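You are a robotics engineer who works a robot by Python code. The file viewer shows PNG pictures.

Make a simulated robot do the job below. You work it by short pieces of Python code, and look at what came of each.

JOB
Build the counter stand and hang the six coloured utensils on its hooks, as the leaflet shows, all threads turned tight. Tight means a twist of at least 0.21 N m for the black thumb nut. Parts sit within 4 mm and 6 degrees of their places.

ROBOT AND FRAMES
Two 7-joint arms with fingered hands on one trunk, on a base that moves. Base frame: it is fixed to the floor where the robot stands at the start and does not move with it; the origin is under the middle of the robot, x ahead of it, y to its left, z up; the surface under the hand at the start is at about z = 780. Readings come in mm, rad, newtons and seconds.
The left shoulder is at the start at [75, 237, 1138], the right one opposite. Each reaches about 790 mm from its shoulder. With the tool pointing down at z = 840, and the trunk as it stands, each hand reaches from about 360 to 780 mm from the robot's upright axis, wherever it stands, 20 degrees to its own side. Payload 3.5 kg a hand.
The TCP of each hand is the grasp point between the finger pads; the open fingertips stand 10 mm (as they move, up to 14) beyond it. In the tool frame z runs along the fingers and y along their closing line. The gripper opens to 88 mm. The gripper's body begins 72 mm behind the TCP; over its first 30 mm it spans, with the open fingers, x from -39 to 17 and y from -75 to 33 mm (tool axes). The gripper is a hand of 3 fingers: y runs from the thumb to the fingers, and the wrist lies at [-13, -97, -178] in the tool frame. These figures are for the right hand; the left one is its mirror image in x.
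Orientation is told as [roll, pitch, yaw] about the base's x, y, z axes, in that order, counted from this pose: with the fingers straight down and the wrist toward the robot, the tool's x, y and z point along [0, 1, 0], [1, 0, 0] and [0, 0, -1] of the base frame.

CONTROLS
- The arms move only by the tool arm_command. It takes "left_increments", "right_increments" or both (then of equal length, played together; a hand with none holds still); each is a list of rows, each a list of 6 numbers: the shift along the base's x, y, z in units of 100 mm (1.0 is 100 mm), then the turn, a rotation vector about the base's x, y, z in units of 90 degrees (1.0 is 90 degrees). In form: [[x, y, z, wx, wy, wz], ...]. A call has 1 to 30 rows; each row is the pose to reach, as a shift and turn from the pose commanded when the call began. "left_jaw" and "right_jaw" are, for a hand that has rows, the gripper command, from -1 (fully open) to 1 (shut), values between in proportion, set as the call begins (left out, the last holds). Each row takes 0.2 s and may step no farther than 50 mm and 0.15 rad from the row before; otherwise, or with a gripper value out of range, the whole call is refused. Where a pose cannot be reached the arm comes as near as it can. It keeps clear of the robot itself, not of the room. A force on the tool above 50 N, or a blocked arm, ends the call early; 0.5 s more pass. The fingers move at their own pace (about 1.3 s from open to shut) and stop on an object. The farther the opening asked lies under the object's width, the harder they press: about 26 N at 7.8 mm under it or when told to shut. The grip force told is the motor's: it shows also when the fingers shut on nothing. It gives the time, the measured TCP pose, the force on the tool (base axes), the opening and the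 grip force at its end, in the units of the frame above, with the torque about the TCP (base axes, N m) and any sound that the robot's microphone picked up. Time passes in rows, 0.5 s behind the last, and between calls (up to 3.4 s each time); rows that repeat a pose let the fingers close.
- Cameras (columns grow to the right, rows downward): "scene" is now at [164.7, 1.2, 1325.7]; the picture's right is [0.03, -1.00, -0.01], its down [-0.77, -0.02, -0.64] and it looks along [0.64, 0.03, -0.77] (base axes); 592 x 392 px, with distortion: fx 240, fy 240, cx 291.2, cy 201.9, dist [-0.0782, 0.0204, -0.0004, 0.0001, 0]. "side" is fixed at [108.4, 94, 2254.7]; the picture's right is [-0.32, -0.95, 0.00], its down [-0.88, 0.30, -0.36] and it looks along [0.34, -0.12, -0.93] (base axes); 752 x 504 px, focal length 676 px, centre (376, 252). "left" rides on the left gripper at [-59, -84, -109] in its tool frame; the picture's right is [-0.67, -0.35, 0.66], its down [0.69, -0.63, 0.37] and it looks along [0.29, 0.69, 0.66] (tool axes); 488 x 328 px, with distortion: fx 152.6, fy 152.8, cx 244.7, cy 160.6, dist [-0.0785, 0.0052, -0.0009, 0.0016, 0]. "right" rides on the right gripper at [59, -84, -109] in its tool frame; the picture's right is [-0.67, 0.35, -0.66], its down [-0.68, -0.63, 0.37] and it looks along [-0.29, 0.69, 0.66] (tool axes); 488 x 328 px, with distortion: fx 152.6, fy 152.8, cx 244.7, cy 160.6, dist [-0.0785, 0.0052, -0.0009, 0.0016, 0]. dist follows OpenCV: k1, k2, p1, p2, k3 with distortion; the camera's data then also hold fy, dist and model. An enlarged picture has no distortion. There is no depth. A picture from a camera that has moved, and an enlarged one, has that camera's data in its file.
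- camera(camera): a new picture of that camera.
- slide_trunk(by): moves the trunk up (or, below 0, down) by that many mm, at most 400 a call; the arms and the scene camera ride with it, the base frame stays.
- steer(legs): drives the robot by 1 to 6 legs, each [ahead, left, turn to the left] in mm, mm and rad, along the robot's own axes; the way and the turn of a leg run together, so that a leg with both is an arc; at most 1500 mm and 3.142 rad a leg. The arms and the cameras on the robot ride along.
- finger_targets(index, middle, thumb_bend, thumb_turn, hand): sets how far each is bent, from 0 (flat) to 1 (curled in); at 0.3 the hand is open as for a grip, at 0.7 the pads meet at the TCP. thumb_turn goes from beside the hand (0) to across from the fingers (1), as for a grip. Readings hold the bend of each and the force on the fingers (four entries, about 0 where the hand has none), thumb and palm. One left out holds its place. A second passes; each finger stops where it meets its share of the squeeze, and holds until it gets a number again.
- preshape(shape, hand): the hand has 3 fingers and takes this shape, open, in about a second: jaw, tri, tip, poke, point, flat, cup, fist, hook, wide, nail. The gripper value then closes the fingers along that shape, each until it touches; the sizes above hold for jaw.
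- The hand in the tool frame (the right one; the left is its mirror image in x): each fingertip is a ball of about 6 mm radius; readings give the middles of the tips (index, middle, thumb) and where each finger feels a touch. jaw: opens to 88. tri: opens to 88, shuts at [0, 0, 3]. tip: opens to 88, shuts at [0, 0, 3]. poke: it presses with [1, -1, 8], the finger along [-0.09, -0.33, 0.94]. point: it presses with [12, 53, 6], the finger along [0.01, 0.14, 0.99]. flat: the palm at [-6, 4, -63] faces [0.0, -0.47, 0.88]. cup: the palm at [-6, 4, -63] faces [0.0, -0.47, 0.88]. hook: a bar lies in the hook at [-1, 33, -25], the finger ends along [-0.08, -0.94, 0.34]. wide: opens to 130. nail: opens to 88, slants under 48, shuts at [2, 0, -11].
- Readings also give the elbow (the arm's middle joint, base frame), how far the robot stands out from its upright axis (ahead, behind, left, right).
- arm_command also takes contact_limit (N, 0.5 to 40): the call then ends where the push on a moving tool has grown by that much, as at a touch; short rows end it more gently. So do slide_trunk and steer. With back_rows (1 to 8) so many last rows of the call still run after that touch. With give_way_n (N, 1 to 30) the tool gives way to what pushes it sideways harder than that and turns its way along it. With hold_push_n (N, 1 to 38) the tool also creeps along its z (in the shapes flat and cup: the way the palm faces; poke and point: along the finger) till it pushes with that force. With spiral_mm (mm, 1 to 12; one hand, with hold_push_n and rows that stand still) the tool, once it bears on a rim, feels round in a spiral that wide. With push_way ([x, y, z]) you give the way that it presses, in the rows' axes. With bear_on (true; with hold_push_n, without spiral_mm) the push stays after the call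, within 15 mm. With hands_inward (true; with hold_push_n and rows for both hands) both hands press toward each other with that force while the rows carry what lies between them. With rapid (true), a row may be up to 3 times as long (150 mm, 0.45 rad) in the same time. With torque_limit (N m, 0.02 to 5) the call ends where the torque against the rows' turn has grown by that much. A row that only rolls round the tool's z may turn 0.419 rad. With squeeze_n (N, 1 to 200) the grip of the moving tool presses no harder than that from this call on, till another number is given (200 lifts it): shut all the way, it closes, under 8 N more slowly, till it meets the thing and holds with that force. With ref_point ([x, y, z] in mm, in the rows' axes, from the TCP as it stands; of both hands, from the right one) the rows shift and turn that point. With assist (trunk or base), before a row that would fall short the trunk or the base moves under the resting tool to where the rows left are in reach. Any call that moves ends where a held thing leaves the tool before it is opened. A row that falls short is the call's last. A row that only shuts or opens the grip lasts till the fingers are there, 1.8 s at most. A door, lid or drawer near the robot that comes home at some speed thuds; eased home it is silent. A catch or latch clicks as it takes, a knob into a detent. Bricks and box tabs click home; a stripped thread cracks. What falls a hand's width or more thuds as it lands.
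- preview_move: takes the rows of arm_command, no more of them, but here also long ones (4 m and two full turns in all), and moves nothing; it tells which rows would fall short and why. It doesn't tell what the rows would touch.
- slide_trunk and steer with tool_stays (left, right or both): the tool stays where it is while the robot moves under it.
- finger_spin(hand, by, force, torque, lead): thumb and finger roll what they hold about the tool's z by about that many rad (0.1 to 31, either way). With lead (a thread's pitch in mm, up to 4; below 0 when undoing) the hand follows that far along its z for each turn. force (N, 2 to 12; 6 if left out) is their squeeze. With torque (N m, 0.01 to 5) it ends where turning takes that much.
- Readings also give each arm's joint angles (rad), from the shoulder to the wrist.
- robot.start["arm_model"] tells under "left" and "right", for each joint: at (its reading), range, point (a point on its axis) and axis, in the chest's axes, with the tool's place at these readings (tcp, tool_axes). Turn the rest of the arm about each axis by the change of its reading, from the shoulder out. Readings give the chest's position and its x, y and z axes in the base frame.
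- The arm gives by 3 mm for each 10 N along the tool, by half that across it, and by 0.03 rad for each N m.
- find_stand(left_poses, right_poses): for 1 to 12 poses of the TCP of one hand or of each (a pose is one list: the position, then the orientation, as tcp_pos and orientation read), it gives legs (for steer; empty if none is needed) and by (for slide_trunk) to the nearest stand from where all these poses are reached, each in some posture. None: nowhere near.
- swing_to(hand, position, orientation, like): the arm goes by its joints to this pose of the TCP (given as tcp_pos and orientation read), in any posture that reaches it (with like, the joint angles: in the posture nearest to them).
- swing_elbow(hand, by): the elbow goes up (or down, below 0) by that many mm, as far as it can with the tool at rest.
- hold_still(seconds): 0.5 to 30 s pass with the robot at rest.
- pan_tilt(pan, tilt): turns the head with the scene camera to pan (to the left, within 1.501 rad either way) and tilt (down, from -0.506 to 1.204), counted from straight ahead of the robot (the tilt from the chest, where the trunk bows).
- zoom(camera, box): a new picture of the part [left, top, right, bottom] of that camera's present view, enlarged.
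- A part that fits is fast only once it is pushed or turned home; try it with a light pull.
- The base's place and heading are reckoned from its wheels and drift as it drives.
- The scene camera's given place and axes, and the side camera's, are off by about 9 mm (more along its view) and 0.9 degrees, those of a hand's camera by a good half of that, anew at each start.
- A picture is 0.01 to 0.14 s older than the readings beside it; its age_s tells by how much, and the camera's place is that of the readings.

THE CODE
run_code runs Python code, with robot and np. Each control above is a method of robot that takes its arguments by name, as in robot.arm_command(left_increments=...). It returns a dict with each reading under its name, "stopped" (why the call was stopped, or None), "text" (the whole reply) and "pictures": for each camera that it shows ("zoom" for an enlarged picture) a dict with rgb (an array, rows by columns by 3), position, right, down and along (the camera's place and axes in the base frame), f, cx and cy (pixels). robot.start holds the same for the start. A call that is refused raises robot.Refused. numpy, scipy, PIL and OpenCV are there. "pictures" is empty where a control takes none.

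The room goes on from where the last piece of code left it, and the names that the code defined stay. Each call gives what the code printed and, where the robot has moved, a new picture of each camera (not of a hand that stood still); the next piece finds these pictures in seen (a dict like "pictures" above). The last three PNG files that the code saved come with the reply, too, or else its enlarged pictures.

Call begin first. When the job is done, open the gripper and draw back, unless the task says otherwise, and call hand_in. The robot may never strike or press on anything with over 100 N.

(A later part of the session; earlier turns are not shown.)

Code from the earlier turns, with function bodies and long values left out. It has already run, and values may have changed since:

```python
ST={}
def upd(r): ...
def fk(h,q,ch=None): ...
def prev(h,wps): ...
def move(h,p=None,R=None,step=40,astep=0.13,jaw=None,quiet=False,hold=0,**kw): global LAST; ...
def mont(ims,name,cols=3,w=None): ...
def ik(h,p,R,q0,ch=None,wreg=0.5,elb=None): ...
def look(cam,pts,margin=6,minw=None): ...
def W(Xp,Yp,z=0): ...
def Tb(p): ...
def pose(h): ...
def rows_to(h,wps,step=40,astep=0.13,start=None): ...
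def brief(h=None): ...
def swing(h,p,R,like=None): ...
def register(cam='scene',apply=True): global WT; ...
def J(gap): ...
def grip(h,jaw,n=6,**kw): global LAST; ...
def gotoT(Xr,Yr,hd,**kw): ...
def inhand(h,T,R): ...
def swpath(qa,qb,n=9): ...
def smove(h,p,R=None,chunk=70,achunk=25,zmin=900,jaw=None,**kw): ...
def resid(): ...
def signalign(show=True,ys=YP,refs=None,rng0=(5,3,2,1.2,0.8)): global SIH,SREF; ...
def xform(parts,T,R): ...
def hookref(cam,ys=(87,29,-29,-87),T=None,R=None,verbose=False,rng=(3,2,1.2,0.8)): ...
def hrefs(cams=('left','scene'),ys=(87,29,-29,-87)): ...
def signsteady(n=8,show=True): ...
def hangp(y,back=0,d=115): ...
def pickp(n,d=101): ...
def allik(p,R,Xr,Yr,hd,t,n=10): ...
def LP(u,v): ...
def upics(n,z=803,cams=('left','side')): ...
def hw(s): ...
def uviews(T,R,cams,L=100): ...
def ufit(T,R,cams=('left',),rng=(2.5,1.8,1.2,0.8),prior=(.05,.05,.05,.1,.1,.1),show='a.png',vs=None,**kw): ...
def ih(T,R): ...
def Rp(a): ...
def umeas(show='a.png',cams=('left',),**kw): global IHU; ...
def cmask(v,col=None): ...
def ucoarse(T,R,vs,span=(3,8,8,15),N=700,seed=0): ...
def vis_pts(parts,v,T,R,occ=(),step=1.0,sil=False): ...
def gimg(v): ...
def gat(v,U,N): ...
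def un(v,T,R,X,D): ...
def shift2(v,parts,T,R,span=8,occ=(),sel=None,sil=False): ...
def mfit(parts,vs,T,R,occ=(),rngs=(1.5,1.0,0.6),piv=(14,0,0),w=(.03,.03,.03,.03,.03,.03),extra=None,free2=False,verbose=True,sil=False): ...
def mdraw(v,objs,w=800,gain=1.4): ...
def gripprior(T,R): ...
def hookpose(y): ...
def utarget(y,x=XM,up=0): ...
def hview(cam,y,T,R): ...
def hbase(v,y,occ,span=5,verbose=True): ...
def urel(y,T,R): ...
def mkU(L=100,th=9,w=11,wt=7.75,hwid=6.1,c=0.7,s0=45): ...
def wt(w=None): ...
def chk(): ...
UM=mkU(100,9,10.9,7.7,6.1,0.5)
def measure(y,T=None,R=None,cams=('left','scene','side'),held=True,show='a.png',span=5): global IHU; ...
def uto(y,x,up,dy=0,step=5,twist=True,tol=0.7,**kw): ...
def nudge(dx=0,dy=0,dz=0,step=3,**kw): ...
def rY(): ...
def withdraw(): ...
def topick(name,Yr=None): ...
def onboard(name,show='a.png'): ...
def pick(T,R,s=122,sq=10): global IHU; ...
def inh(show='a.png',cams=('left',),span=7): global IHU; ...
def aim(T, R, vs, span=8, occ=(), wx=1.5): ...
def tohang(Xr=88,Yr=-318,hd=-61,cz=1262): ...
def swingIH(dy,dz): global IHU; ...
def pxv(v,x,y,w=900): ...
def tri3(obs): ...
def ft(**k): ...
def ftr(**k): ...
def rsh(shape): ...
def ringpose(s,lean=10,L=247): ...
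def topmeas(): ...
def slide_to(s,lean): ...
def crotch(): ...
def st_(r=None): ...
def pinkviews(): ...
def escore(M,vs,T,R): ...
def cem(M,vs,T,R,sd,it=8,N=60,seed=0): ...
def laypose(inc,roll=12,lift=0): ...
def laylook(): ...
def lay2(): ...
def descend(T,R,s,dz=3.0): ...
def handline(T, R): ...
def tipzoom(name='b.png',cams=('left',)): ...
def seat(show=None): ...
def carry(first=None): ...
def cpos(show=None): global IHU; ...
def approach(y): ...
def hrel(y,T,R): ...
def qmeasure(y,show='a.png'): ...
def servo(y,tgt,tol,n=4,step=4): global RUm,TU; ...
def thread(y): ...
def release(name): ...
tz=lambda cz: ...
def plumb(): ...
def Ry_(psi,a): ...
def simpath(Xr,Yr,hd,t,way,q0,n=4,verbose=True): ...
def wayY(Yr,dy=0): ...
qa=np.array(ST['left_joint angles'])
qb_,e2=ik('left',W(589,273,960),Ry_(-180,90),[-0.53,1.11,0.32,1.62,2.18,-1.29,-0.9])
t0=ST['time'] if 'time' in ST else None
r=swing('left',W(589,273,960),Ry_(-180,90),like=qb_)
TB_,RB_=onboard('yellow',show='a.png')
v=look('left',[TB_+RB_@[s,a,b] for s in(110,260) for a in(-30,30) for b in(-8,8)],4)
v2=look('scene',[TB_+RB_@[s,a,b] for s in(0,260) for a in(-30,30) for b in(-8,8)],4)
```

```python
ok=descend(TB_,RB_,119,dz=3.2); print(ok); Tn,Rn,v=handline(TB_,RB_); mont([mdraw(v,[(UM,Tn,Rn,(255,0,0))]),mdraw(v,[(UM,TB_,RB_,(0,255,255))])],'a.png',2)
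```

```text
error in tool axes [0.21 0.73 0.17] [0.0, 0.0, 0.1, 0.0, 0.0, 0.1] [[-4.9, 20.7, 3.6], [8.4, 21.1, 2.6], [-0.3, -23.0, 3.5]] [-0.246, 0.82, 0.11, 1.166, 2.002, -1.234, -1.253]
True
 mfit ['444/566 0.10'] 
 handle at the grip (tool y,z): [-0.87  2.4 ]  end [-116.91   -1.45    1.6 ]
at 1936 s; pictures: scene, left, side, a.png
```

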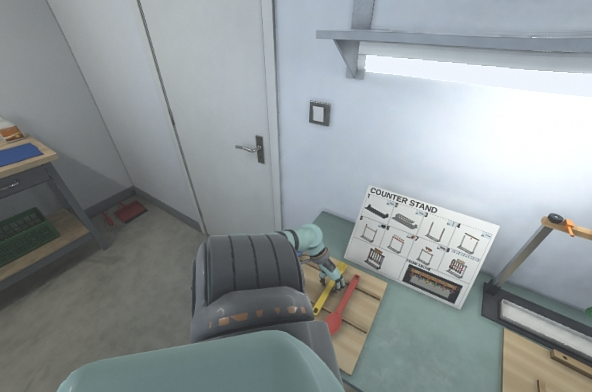

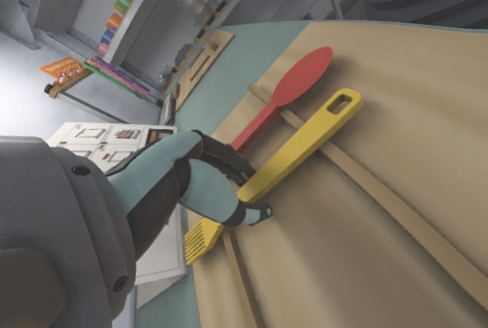

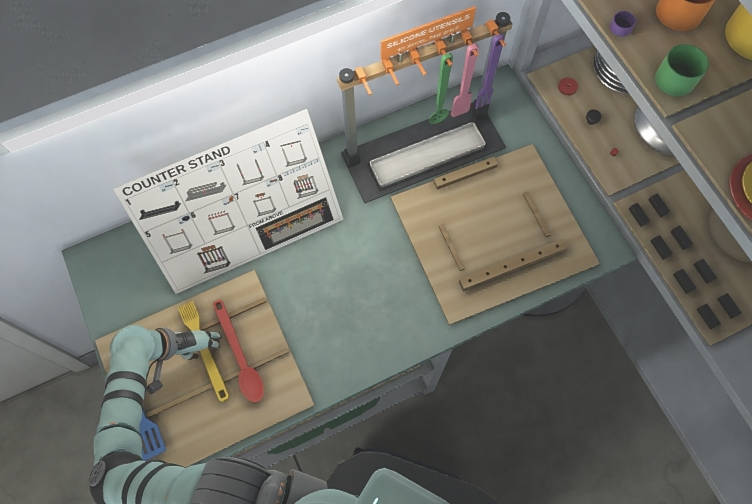

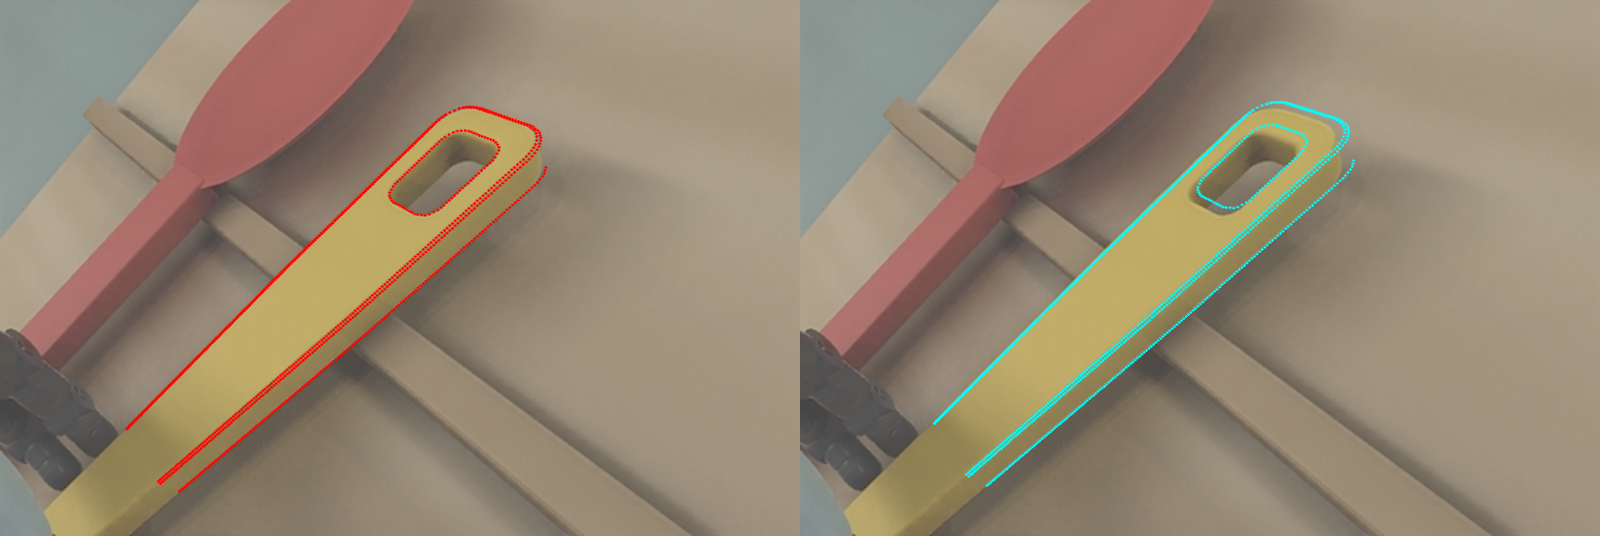

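```python
grip('left',1,n=8,squeeze_n=8)
IHU=inhand('left',Tn,Rn); T,R=inh(span=7,show=None); cpos()
p,Q=pose('left'); move('left',p+[0,0,10],Q,step=4,quiet=True); T,R=inh(span=9); cpos()
```

```text
left: p=[546.79 337.27 805.2 ] rpy=[  0.    -0.06 -82.83] F=[-0.2 -0.8  0.1] T=[-0.02, 0.04, 0.03] gap=11.1 grip=8.0 el=[ 295.  463. 1117.] q=[-0.25, 0.82, 0.11, 1.17, 2.0, -1.23, -1.25]
   tips [[-5.8, 9.7, 4.2], [9.8, 12.0, 2.7], [-0.1, -14.9, 3.0]] ff [6.9, 2.1, 0.0, 0.0, 9.0, 0.0] [('left_touch', [[-6.1, 7.2, 3.8], [10.0, 6.4, 3.1], [-0.6, -10.9, 2.5]])]
 aim [-2.25 -4.91  3.44]
 mfit ['436/567 0.10'] 
 in hand: end [-117.28   -9.52    1.31] rot [ 0.28 -0.17  3.64]  at grip [-0.24 -2.07  1.69]
 c grip 2.75  c end 8.74  x -117.3  mid y -2.0 ff [6.9, 2.1] gap 11.1
 aim [ 1.5  -0.41  0.29]
 mfit ['435/567 0.09'] 
 in hand: end [-118.82   -5.54    7.23] rot [-0.47  1.89  1.09]  at grip [-0.09 -3.29  3.31]
 c grip 4.75  c end 8.76  x -118.8  mid y -2.2 ff [7.4, 1.4] gap 10.4
at 1939 s; pictures: scene, left, side, a.png
```

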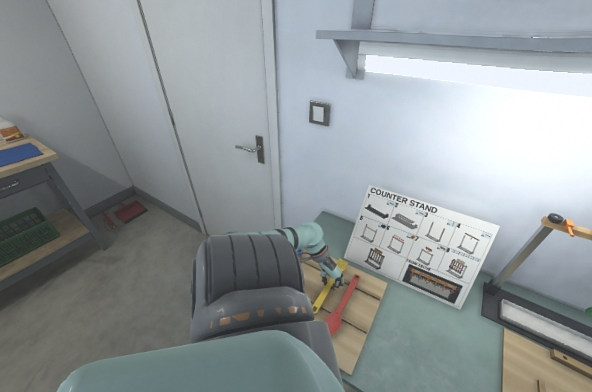

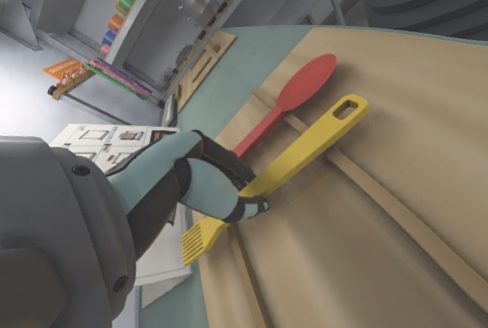

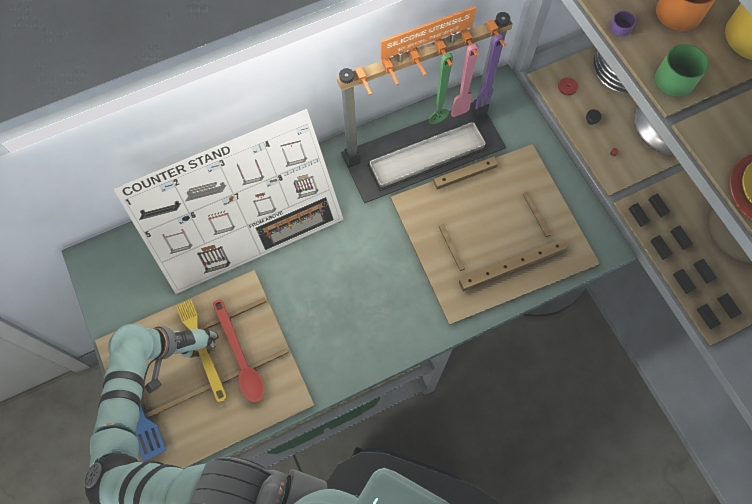

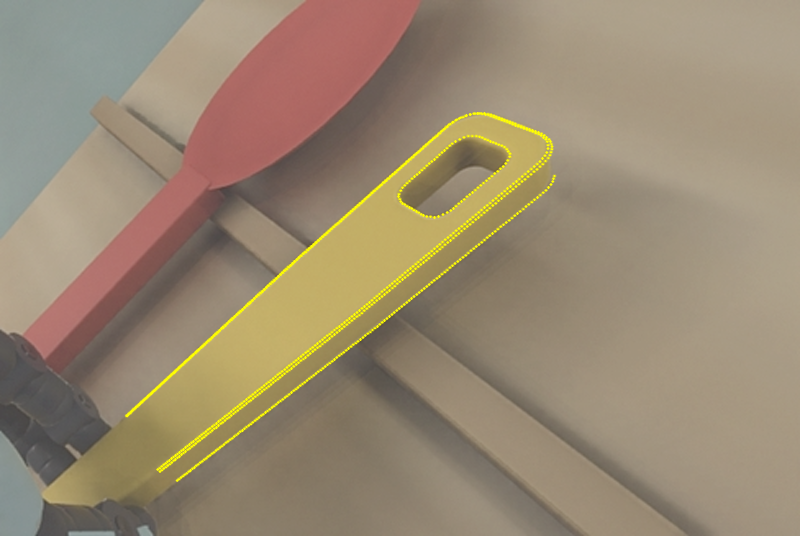

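```python
p,Q=pose('left'); move('left',np.r_[p[:2],885],Q,step=20,quiet=True); smove('left',W(585,273,950),Ry_(-180,90),step=25); c=cpos()
qs=np.array(ST['left_joint angles']); qa2,e=ik('left',W(600,150,1050),Rp(3),qa); swpath(qs,qa2,5)
if c[0]>1.5:
    r=swing('left',W(600,150,1050),Rp(3),like=qa2); T,R=inh(span=9); cpos()
```

```text
left: p=[551.7  338.61 949.3 ] rpy=[ -0.17  -0.29 -83.41] F=[0.8 0.7 0. ] T=[0.02, 0.01, 0.05] gap=10.4 grip=7.8 el=[ 288.  521. 1200.] q=[-0.5, 1.09, 0.28, 1.59, 2.16, -1.28, -0.92]
 c grip 3.38  c end 7.02  x -116.8  mid y -1.7 ff [7.4, 1.5] gap 10.4
  tcp [551. 341. 950.] z-axis [-0.   -0.01 -1.  ] el [ 346.  489. 1198.] wr [ 599.  374. 1127.]
  tcp [619. 241. 952.] z-axis [ 0.31 -0.35 -0.88] el [ 321.  461. 1136.] wr [ 559.  317. 1065.]
  tcp [ 662.  198. 1005.] z-axis [ 0.67 -0.47 -0.57] el [ 297.  416. 1082.] wr [ 516.  238. 1028.]
  tcp [ 649.  206. 1054.] z-axis [ 0.93 -0.3  -0.21] el [ 271.  356. 1042.] wr [ 468.  148. 1021.]
  tcp [ 579.  217. 1050.] z-axis [ 1.    0.07 -0.05] el [ 245.  288. 1019.] wr [ 418.   60. 1047.]
Traceback (most recent call last):
  File "code388", line 4, in <module>
    r=swing('left',W(600,150,1050),Rp(3),like=qa2); T,R=inh(span=9); cpos()
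  File "code30", line 39, in swing
    r=upd(robot.swing_to(**a)); brief(h); return r
          ~~~~~~~~~~~~~~^^^^^
Refused: it found no way there; nothing moved
at 1941 s; pictures: scene, left, side, 5140_zoom.png
```

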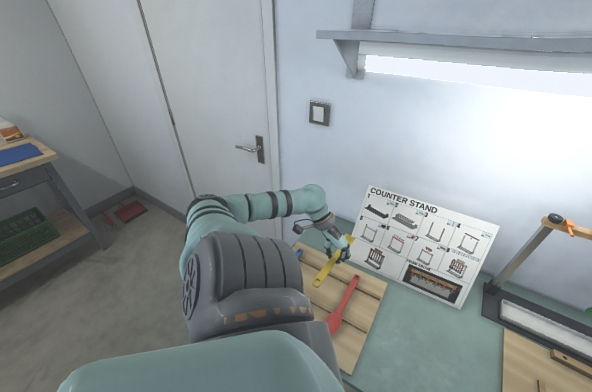

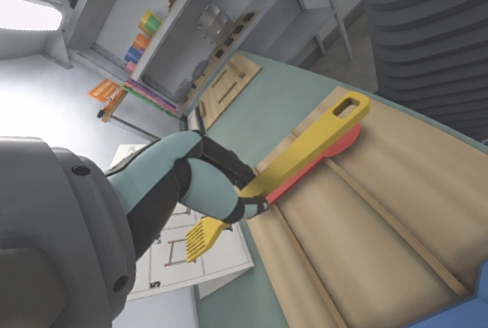

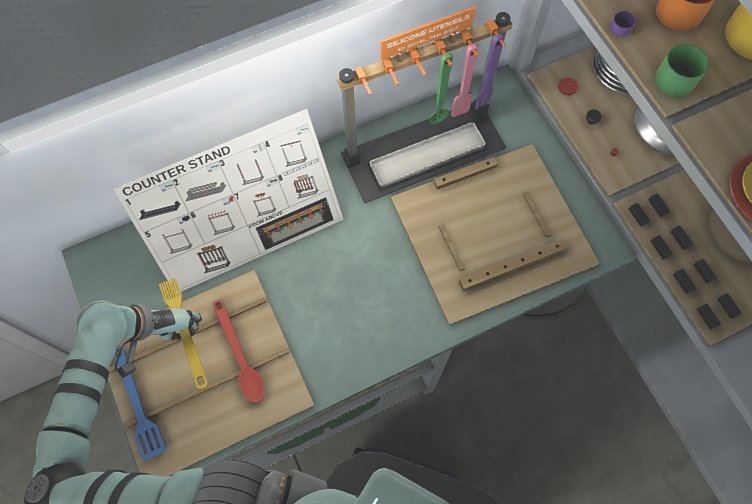

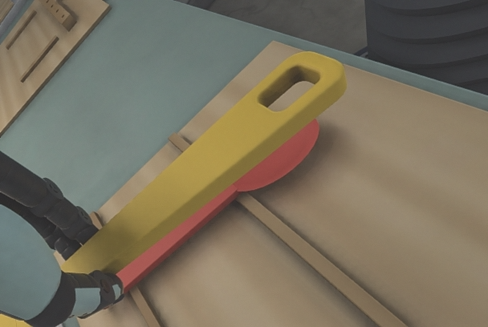

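```python
P0,Q0=pose('left'); Pf,Qf,_,_=fk('left',qs)
seq=[]
for s in np.linspace(0,1,25)[1:]:
    P,Q,_,_=fk('left',qs+(qa2-qs)*s); seq.append((P+(P0-Pf)*(1-s),Q))
print(prev('left',seq))
```

```text
every row is in reach
left fingertips at the last pose, as now bent (base frame): [[575.0, 234.0, 1053.0], [575.0, 236.0, 1040.0], [576.0, 209.0, 1049.0]]
at 1941 s; pictures: scene, side
```

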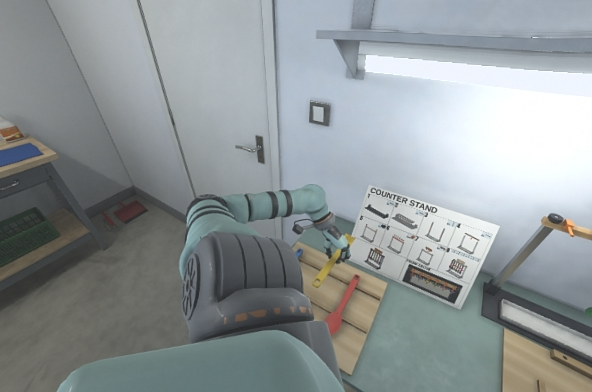

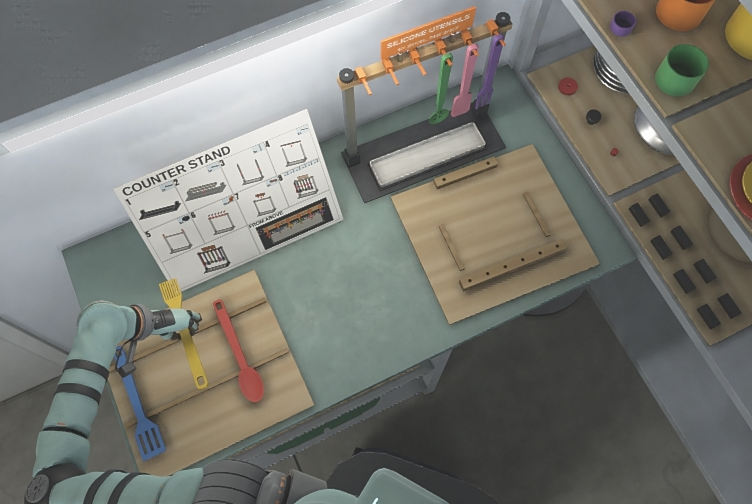

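```python
def along(i0,i1):
    rows=rows_to('left',seq[i0:i1],30,0.11); r=upd(robot.arm_command(left_increments=rows)); brief('left'); print('   planned',(qs+(qa2-qs)*i1/24).round(2),r['stopped']); return r
for a,b in ((0,4),(4,7)):
    r=along(a,b)
    if r['stopped']: break
cpos()
```

```text
left: p=[597.13 265.82 944.4 ] rpy=[  3.21 -18.22 -62.61] F=[ 0.6  0.5 -0.6] T=[0.0, -0.02, 0.01] gap=10.4 grip=7.9 el=[ 264.  487. 1135.] q=[-0.41, 0.84, 0.3, 1.65, 1.92, -0.88, -0.84]
   planned [-0.43  0.94  0.21  1.65  2.   -0.76 -0.9 ] None
left: p=[626.93 229.1  958.2 ] rpy=[ -0.69 -32.31 -44.73] F=[ 0.1  0.1 -1.6] T=[0.0, 0.01, 0.0] gap=9.8 grip=8.3 el=[ 246.  457. 1093.] q=[-0.35, 0.65, 0.32, 1.7, 1.72, -0.58, -0.78]
   planned [-0.39  0.83  0.16  1.69  1.88 -0.36 -0.89] None
 c grip 4.14  c end 7.34  x -116.7  mid y -2.6 ff [7.5, 1.1] gap 9.8
at 1945 s; pictures: scene, left, side, 5148_zoom.png
```

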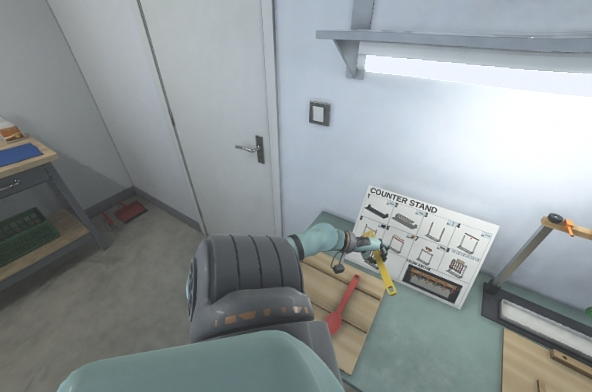

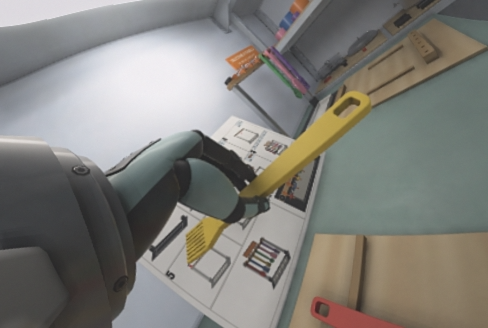

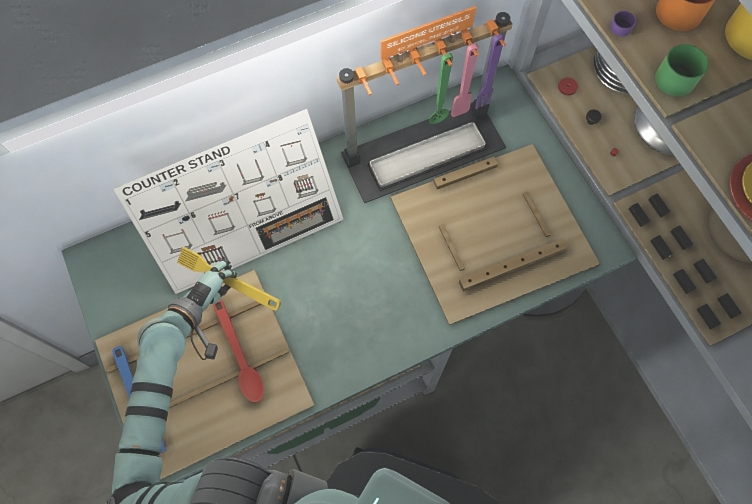

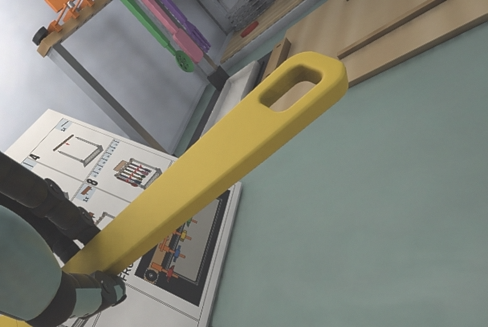

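```python
print(ST['left_fingertips'],ST['left_touch'])
def jstep(qt,dq6=0.5,n=4):
    q0=np.array(ST['left_joint angles']); f=min(1,dq6/max(1e-6,np.abs(qt-q0).max())); P0,Q0=pose('left'); Pf,Qf,_,_=fk('left',q0); sq=[]
    for s in np.linspace(0,f,n+1)[1:]:
        P,Q,_,_=fk('left',q0+(qt-q0)*s); sq.append((P+(P0-Pf),Q0@Qf.T@Q))
    for P,Q in sq:
        hd_=Tb(P+Q[:,0]*125)
        if hd_[0]>790 or hd_[2]<900: print('too near',hd_); return None
    r=upd(robot.arm_command(left_increments=rows_to('left',sq,30,0.12))); brief('left'); print('   planned',(q0+(qt-q0)*f).round(2),r['stopped'],ST['left_finger forces']); return r
r=jstep(qa2,0.9,6); cpos()
```

```text
[[-5.4, 10.6, 4.8], [10.1, 11.4, 2.9], [-1.0, -17.1, 2.9]] [[-5.2, 5.4, 3.2], [10.5, 7.1, 3.2], [-0.6, -11.5, 3.7]]
left: p=[ 666.78  186.87 1026.8 ] rpy=[-39.82 -53.86  13.02] F=[ 0.4  0.7 -0.7] T=[-0.02, -0.01, 0.0] gap=8.9 grip=8.2 el=[ 199.  306. 1019.] q=[-0.14, 0.09, 0.52, 1.77, 1.79, -0.2, -1.12]
   planned [-0.27  0.48  0.15  1.78  1.53  0.32 -0.8 ] None [7.2, 1.2, 0.0, 0.0, 8.8, 0.0]
 c grip 4.39  c end 11.13  x -117.3  mid y -3.0 ff [7.2, 1.2] gap 8.9
at 1949 s; pictures: scene, left, side, 5152_zoom.png
```

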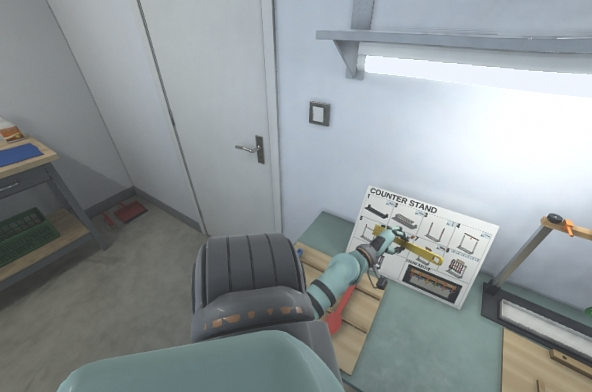

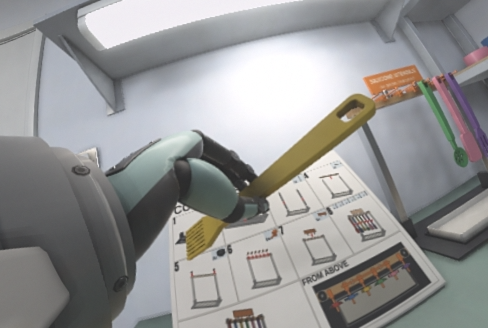

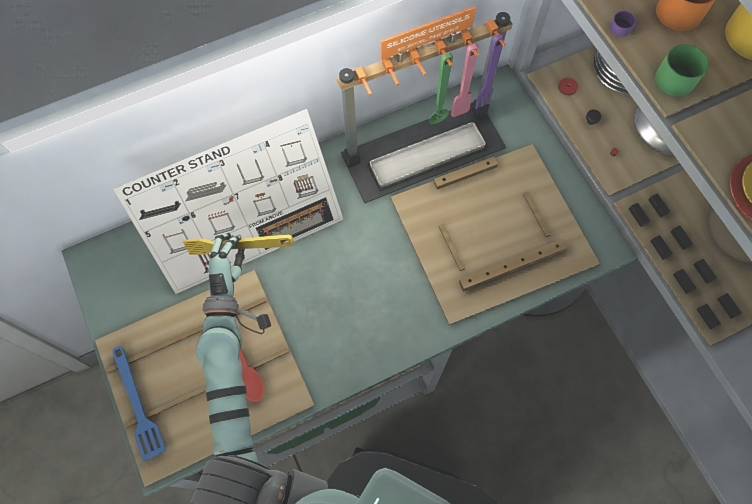

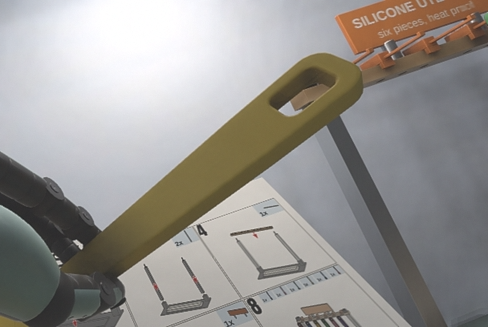

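```python
print(ST['left_fingertips'],ST['left_touch'],ST['left_bend'])
swpath(np.array(ST['left_joint angles']),qa2,5)
try:
    r=swing('left',W(600,150,1050),Rp(3),like=qa2); print(r['stopped'])
except robot.Refused as e:
    print('refused',e); r=jstep(qa2,0.6,4)
cpos(); print(ST['left_fingertips'],ST['left_touch'])
```

```text
[[-4.8, 9.3, 4.3], [10.1, 11.4, 2.9], [-0.2, -16.4, 3.2]] [[-4.8, 5.9, 4.2], [9.7, 7.1, 2.7], [-0.6, -12.5, 3.3]] [0.65, 0.65, 0.66, 1.0]
  tcp [ 665.  189. 1029.] z-axis [ 0.75 -0.48 -0.45] el [ 228.  284. 1019.] wr [ 508.  217. 1026.]
  tcp [ 674.  192. 1047.] z-axis [ 0.85 -0.38 -0.36] el [ 233.  284. 1020.] wr [ 496.  170. 1034.]
  tcp [ 660.  200. 1061.] z-axis [ 0.94 -0.25 -0.25] el [ 237.  284. 1020.] wr [ 477.  128. 1040.]
  tcp [ 626.  210. 1065.] z-axis [ 0.99 -0.09 -0.14] el [ 240.  285. 1020.] wr [ 450.   90. 1045.]
  tcp [ 577.  215. 1052.] z-axis [ 1.    0.07 -0.05] el [ 243.  286. 1021.] wr [ 416.   59. 1048.]
left: p=[ 580.5  216.5 1048.9] rpy=[-87.26   0.    94.1 ] F=[ 0.2 -0.9 -1.5] T=[-0.04, 0.04, 0.02] gap=9.9 grip=8.0 el=[ 207.  309. 1018.] q=[-0.13, 0.18, -0.12, 1.93, 1.2, 1.85, -0.81]
None
 c grip 2.97  c end 7.95  x -112.6  mid y -2.7 ff [7.7, 0.9] gap 9.9
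[[-5.9, 9.0, 3.3], [9.4, 11.7, 3.9], [-0.7, -16.3, 2.9]] [[-5.1, 6.4, 4.1], [9.2, 7.2, 4.6], [-1.3, -12.2, 3.0]]
at 1951 s; pictures: scene, left, side, 5156_zoom.png
```

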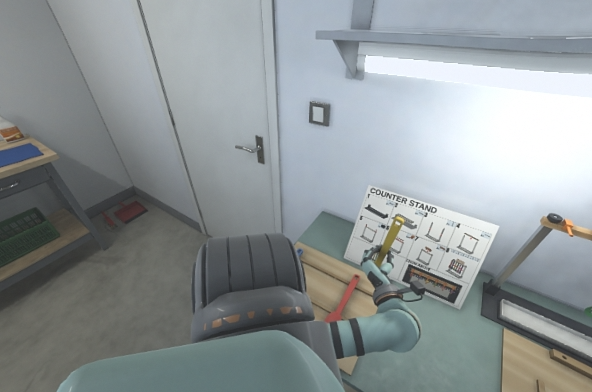

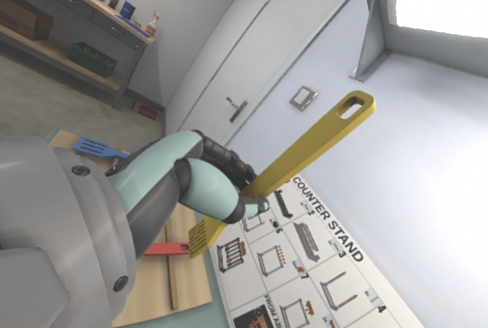

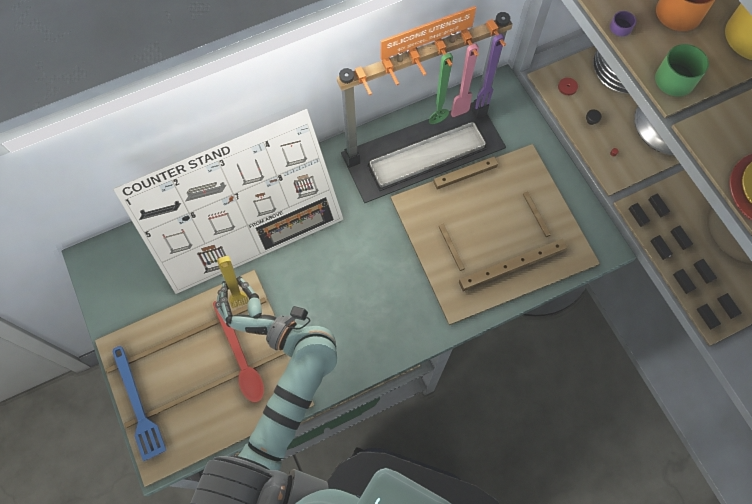

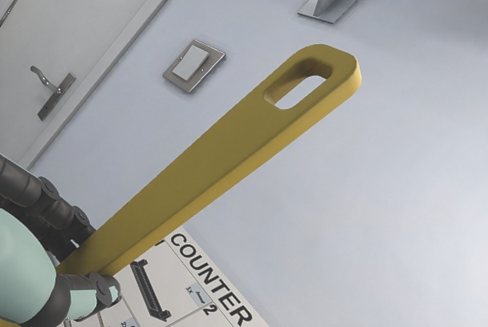

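```python
T,R=inh(cams=('left','scene','side'),span=7,show='b.png'); c=cpos()
r=gotoT(25,40,-61)
if not r['stopped']: r=gotoT(40,-150,-61)
if not r['stopped']:
    tohang(); cpos(); T,R=inh(cams=('left','scene','side'),span=5)
```

```text
aim [-0.75 -3.46 -6.1 ]
 mfit ['433/566 0.09', '277/587 0.27', '321/549 0.21'] ('shifts', array([-3.03,  3.1 ,  0.74, -1.75, -0.51,  2.15]))
 in hand: end [-120.83  -11.94   -3.82] rot [ 1.88 -1.76  4.35]  at grip [-0.4  -2.85  0.03]
 c grip 2.74  c end 8.32  x -121.6  mid y -2.7 ff [7.7, 0.9] gap 9.9
robot [ 22.2   42.37 -54.53] None [370.0, 256.0, 470.0, 471.0]
 table frame [26.85 39.59] -61.02973889571587
robot [  56.23 -141.3   -53.9 ] None [369.0, 261.0, 471.0, 469.0]
 table frame [  39.87 -146.76] -60.39948532107198
robot [ 123.72 -301.33  -54.53] None [369.0, 263.0, 472.0, 468.0]
 table frame [  88.81 -313.4 ] -61.02973889571587
register n 74 WT [  5.73  -6.   -13.7 ] nuis [ 0.    0.06  0.35 -0.67 -0.46  0.69] res 0.03
left: p=[ 690.26 -330.1   995.2 ] rpy=[-86.97   0.11  77.83] F=[-0.2  0.1 -0.4] T=[0.02, -0.01, 0.01] gap=9.9 grip=8.1 el=[ 304. -173.  958.] q=[-0.14, -0.05, 0.06, 1.96, 1.19, 1.54, -0.72]
 c grip 4.32  c end 10.07  x -120.7  mid y -2.9 ff [7.6, 0.9] gap 9.9
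 aim [ 3.   -1.6   1.21]
 mfit ['416/567 0.10', '326/587 0.21', '355/600 0.15'] ('shifts', array([-0.38,  1.52, -0.87,  1.26,  0.95, -0.12]))
 in hand: end [-117.58  -12.64   -2.94] rot [ 2.94 -1.94  4.71]  at grip [-0.47 -3.09  1.29]
at 1959 s; pictures: scene, right, left, side, b.png, a.png
```

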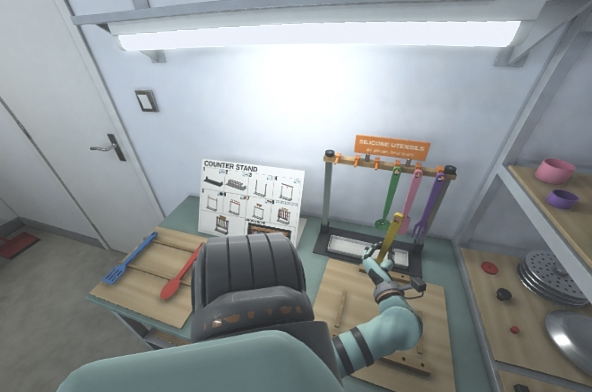

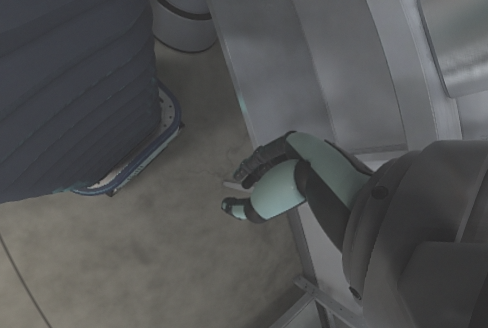

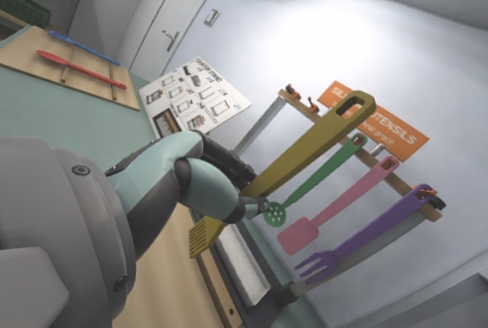

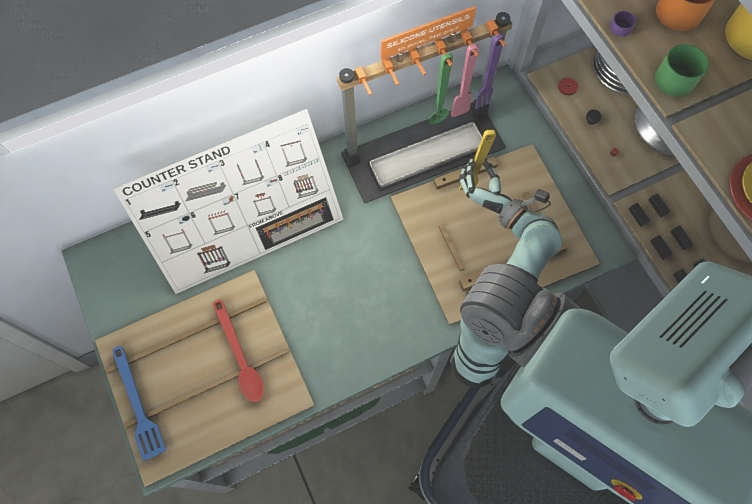

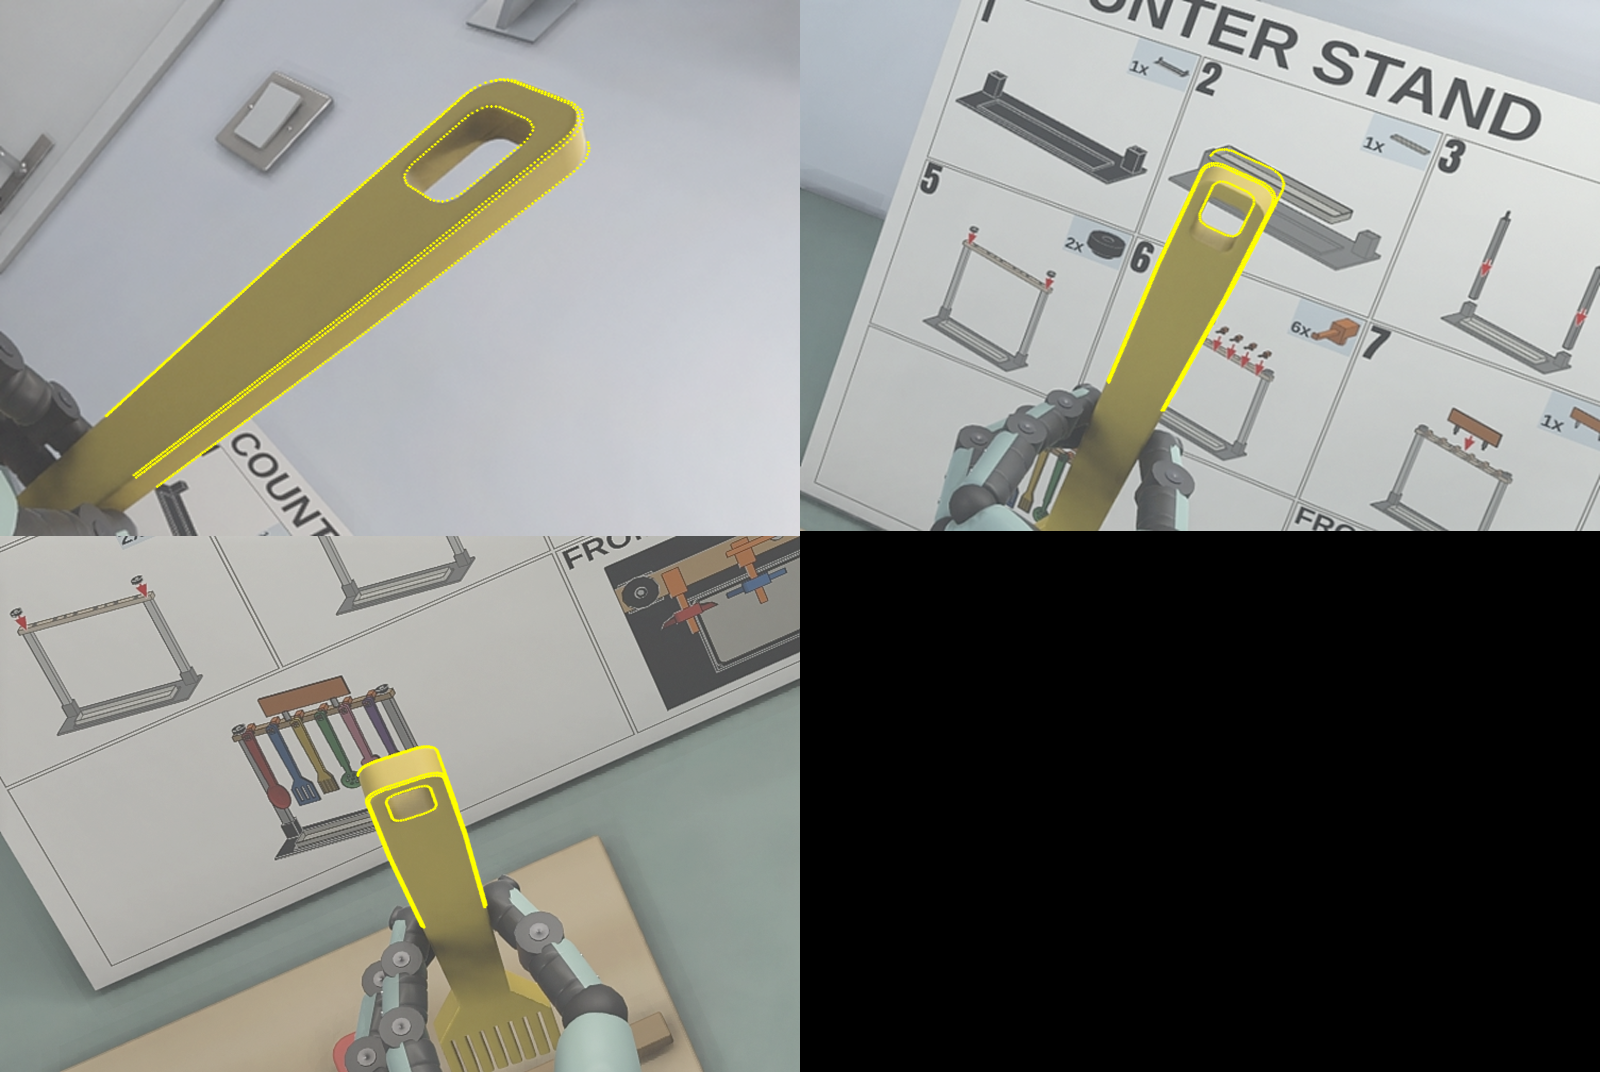

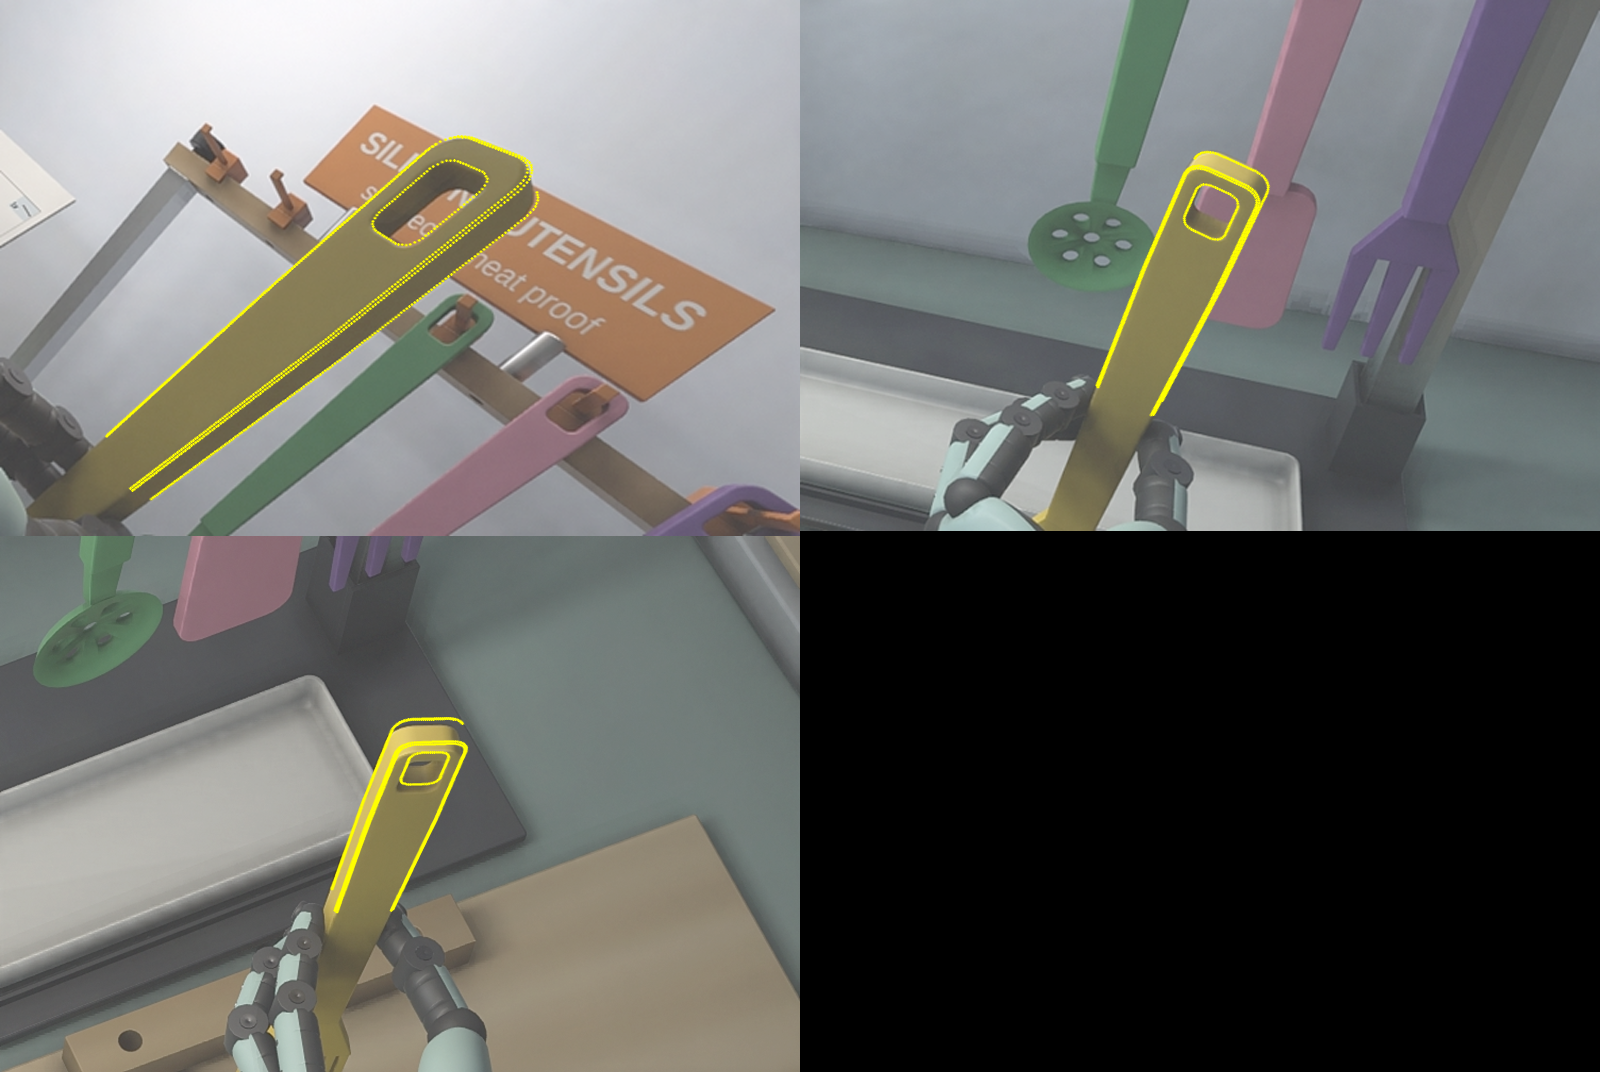

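```python
ok=approach(29); print(ok)
if ok:
    T,R=inh(cams=('left','scene','side'),span=5,show=None); T,R,vs=measure(29)
```

```text
every row is in reach
left: p=[ 771.03 -267.11 1022.4 ] rpy=[-88.06   4.53  96.9 ] F=[-1.2  0.1 -0.6] T=[0.02, -0.03, 0.05] gap=9.9 grip=8.0 el=[ 415. -179.  968.] q=[0.08, 0.22, 0.19, 1.79, 1.2, 1.98, -0.9]
 c grip 4.32  c end 9.59  x -115.1  mid y -2.2 ff [7.7, 0.9] gap 9.9
 c grip 4.00  c end 9.62  x -113.9  mid y -2.9 ff [7.7, 0.9] gap 9.9
True
 aim [ 3.   -0.79  0.61]
 mfit ['410/565 0.10', '363/532 0.24', '426/600 0.15'] ('shifts', array([ 0.18,  0.58,  0.6 ,  0.62, -0.49,  0.39]))
 in hand: end [-115.89  -12.99   -3.27] rot [ 3.64 -2.09  4.82]  at grip [-0.49 -3.38  1.25]
 hook seen at left [-0.26 -0.05  1.69] score 2.97 n 282
 hook seen at scene [ 0.16 -0.33  0.33] score 3.71 n 309
 hook seen at side [-0.73  0.1  -0.52] score 3.08 n 303
 mfit ['411/567 0.10', '358/532 0.24', '424/600 0.16'] ('shifts', array([-0.6 ,  0.3 , -0.18,  0.12, -0.62, -0.54]))
 in hand: end [-114.47  -13.33   -2.45] rot [ 3.69 -2.07  4.82]  at grip [-0.48 -3.85  2.  ]
 HOLE vs hook: x -80.2 (mid-arm -57.0) y +1.8  top gap 7.0 | twist +0.7 tilt +0.2 lean -0.1
at 1962 s; pictures: scene, left, side, a.png
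```

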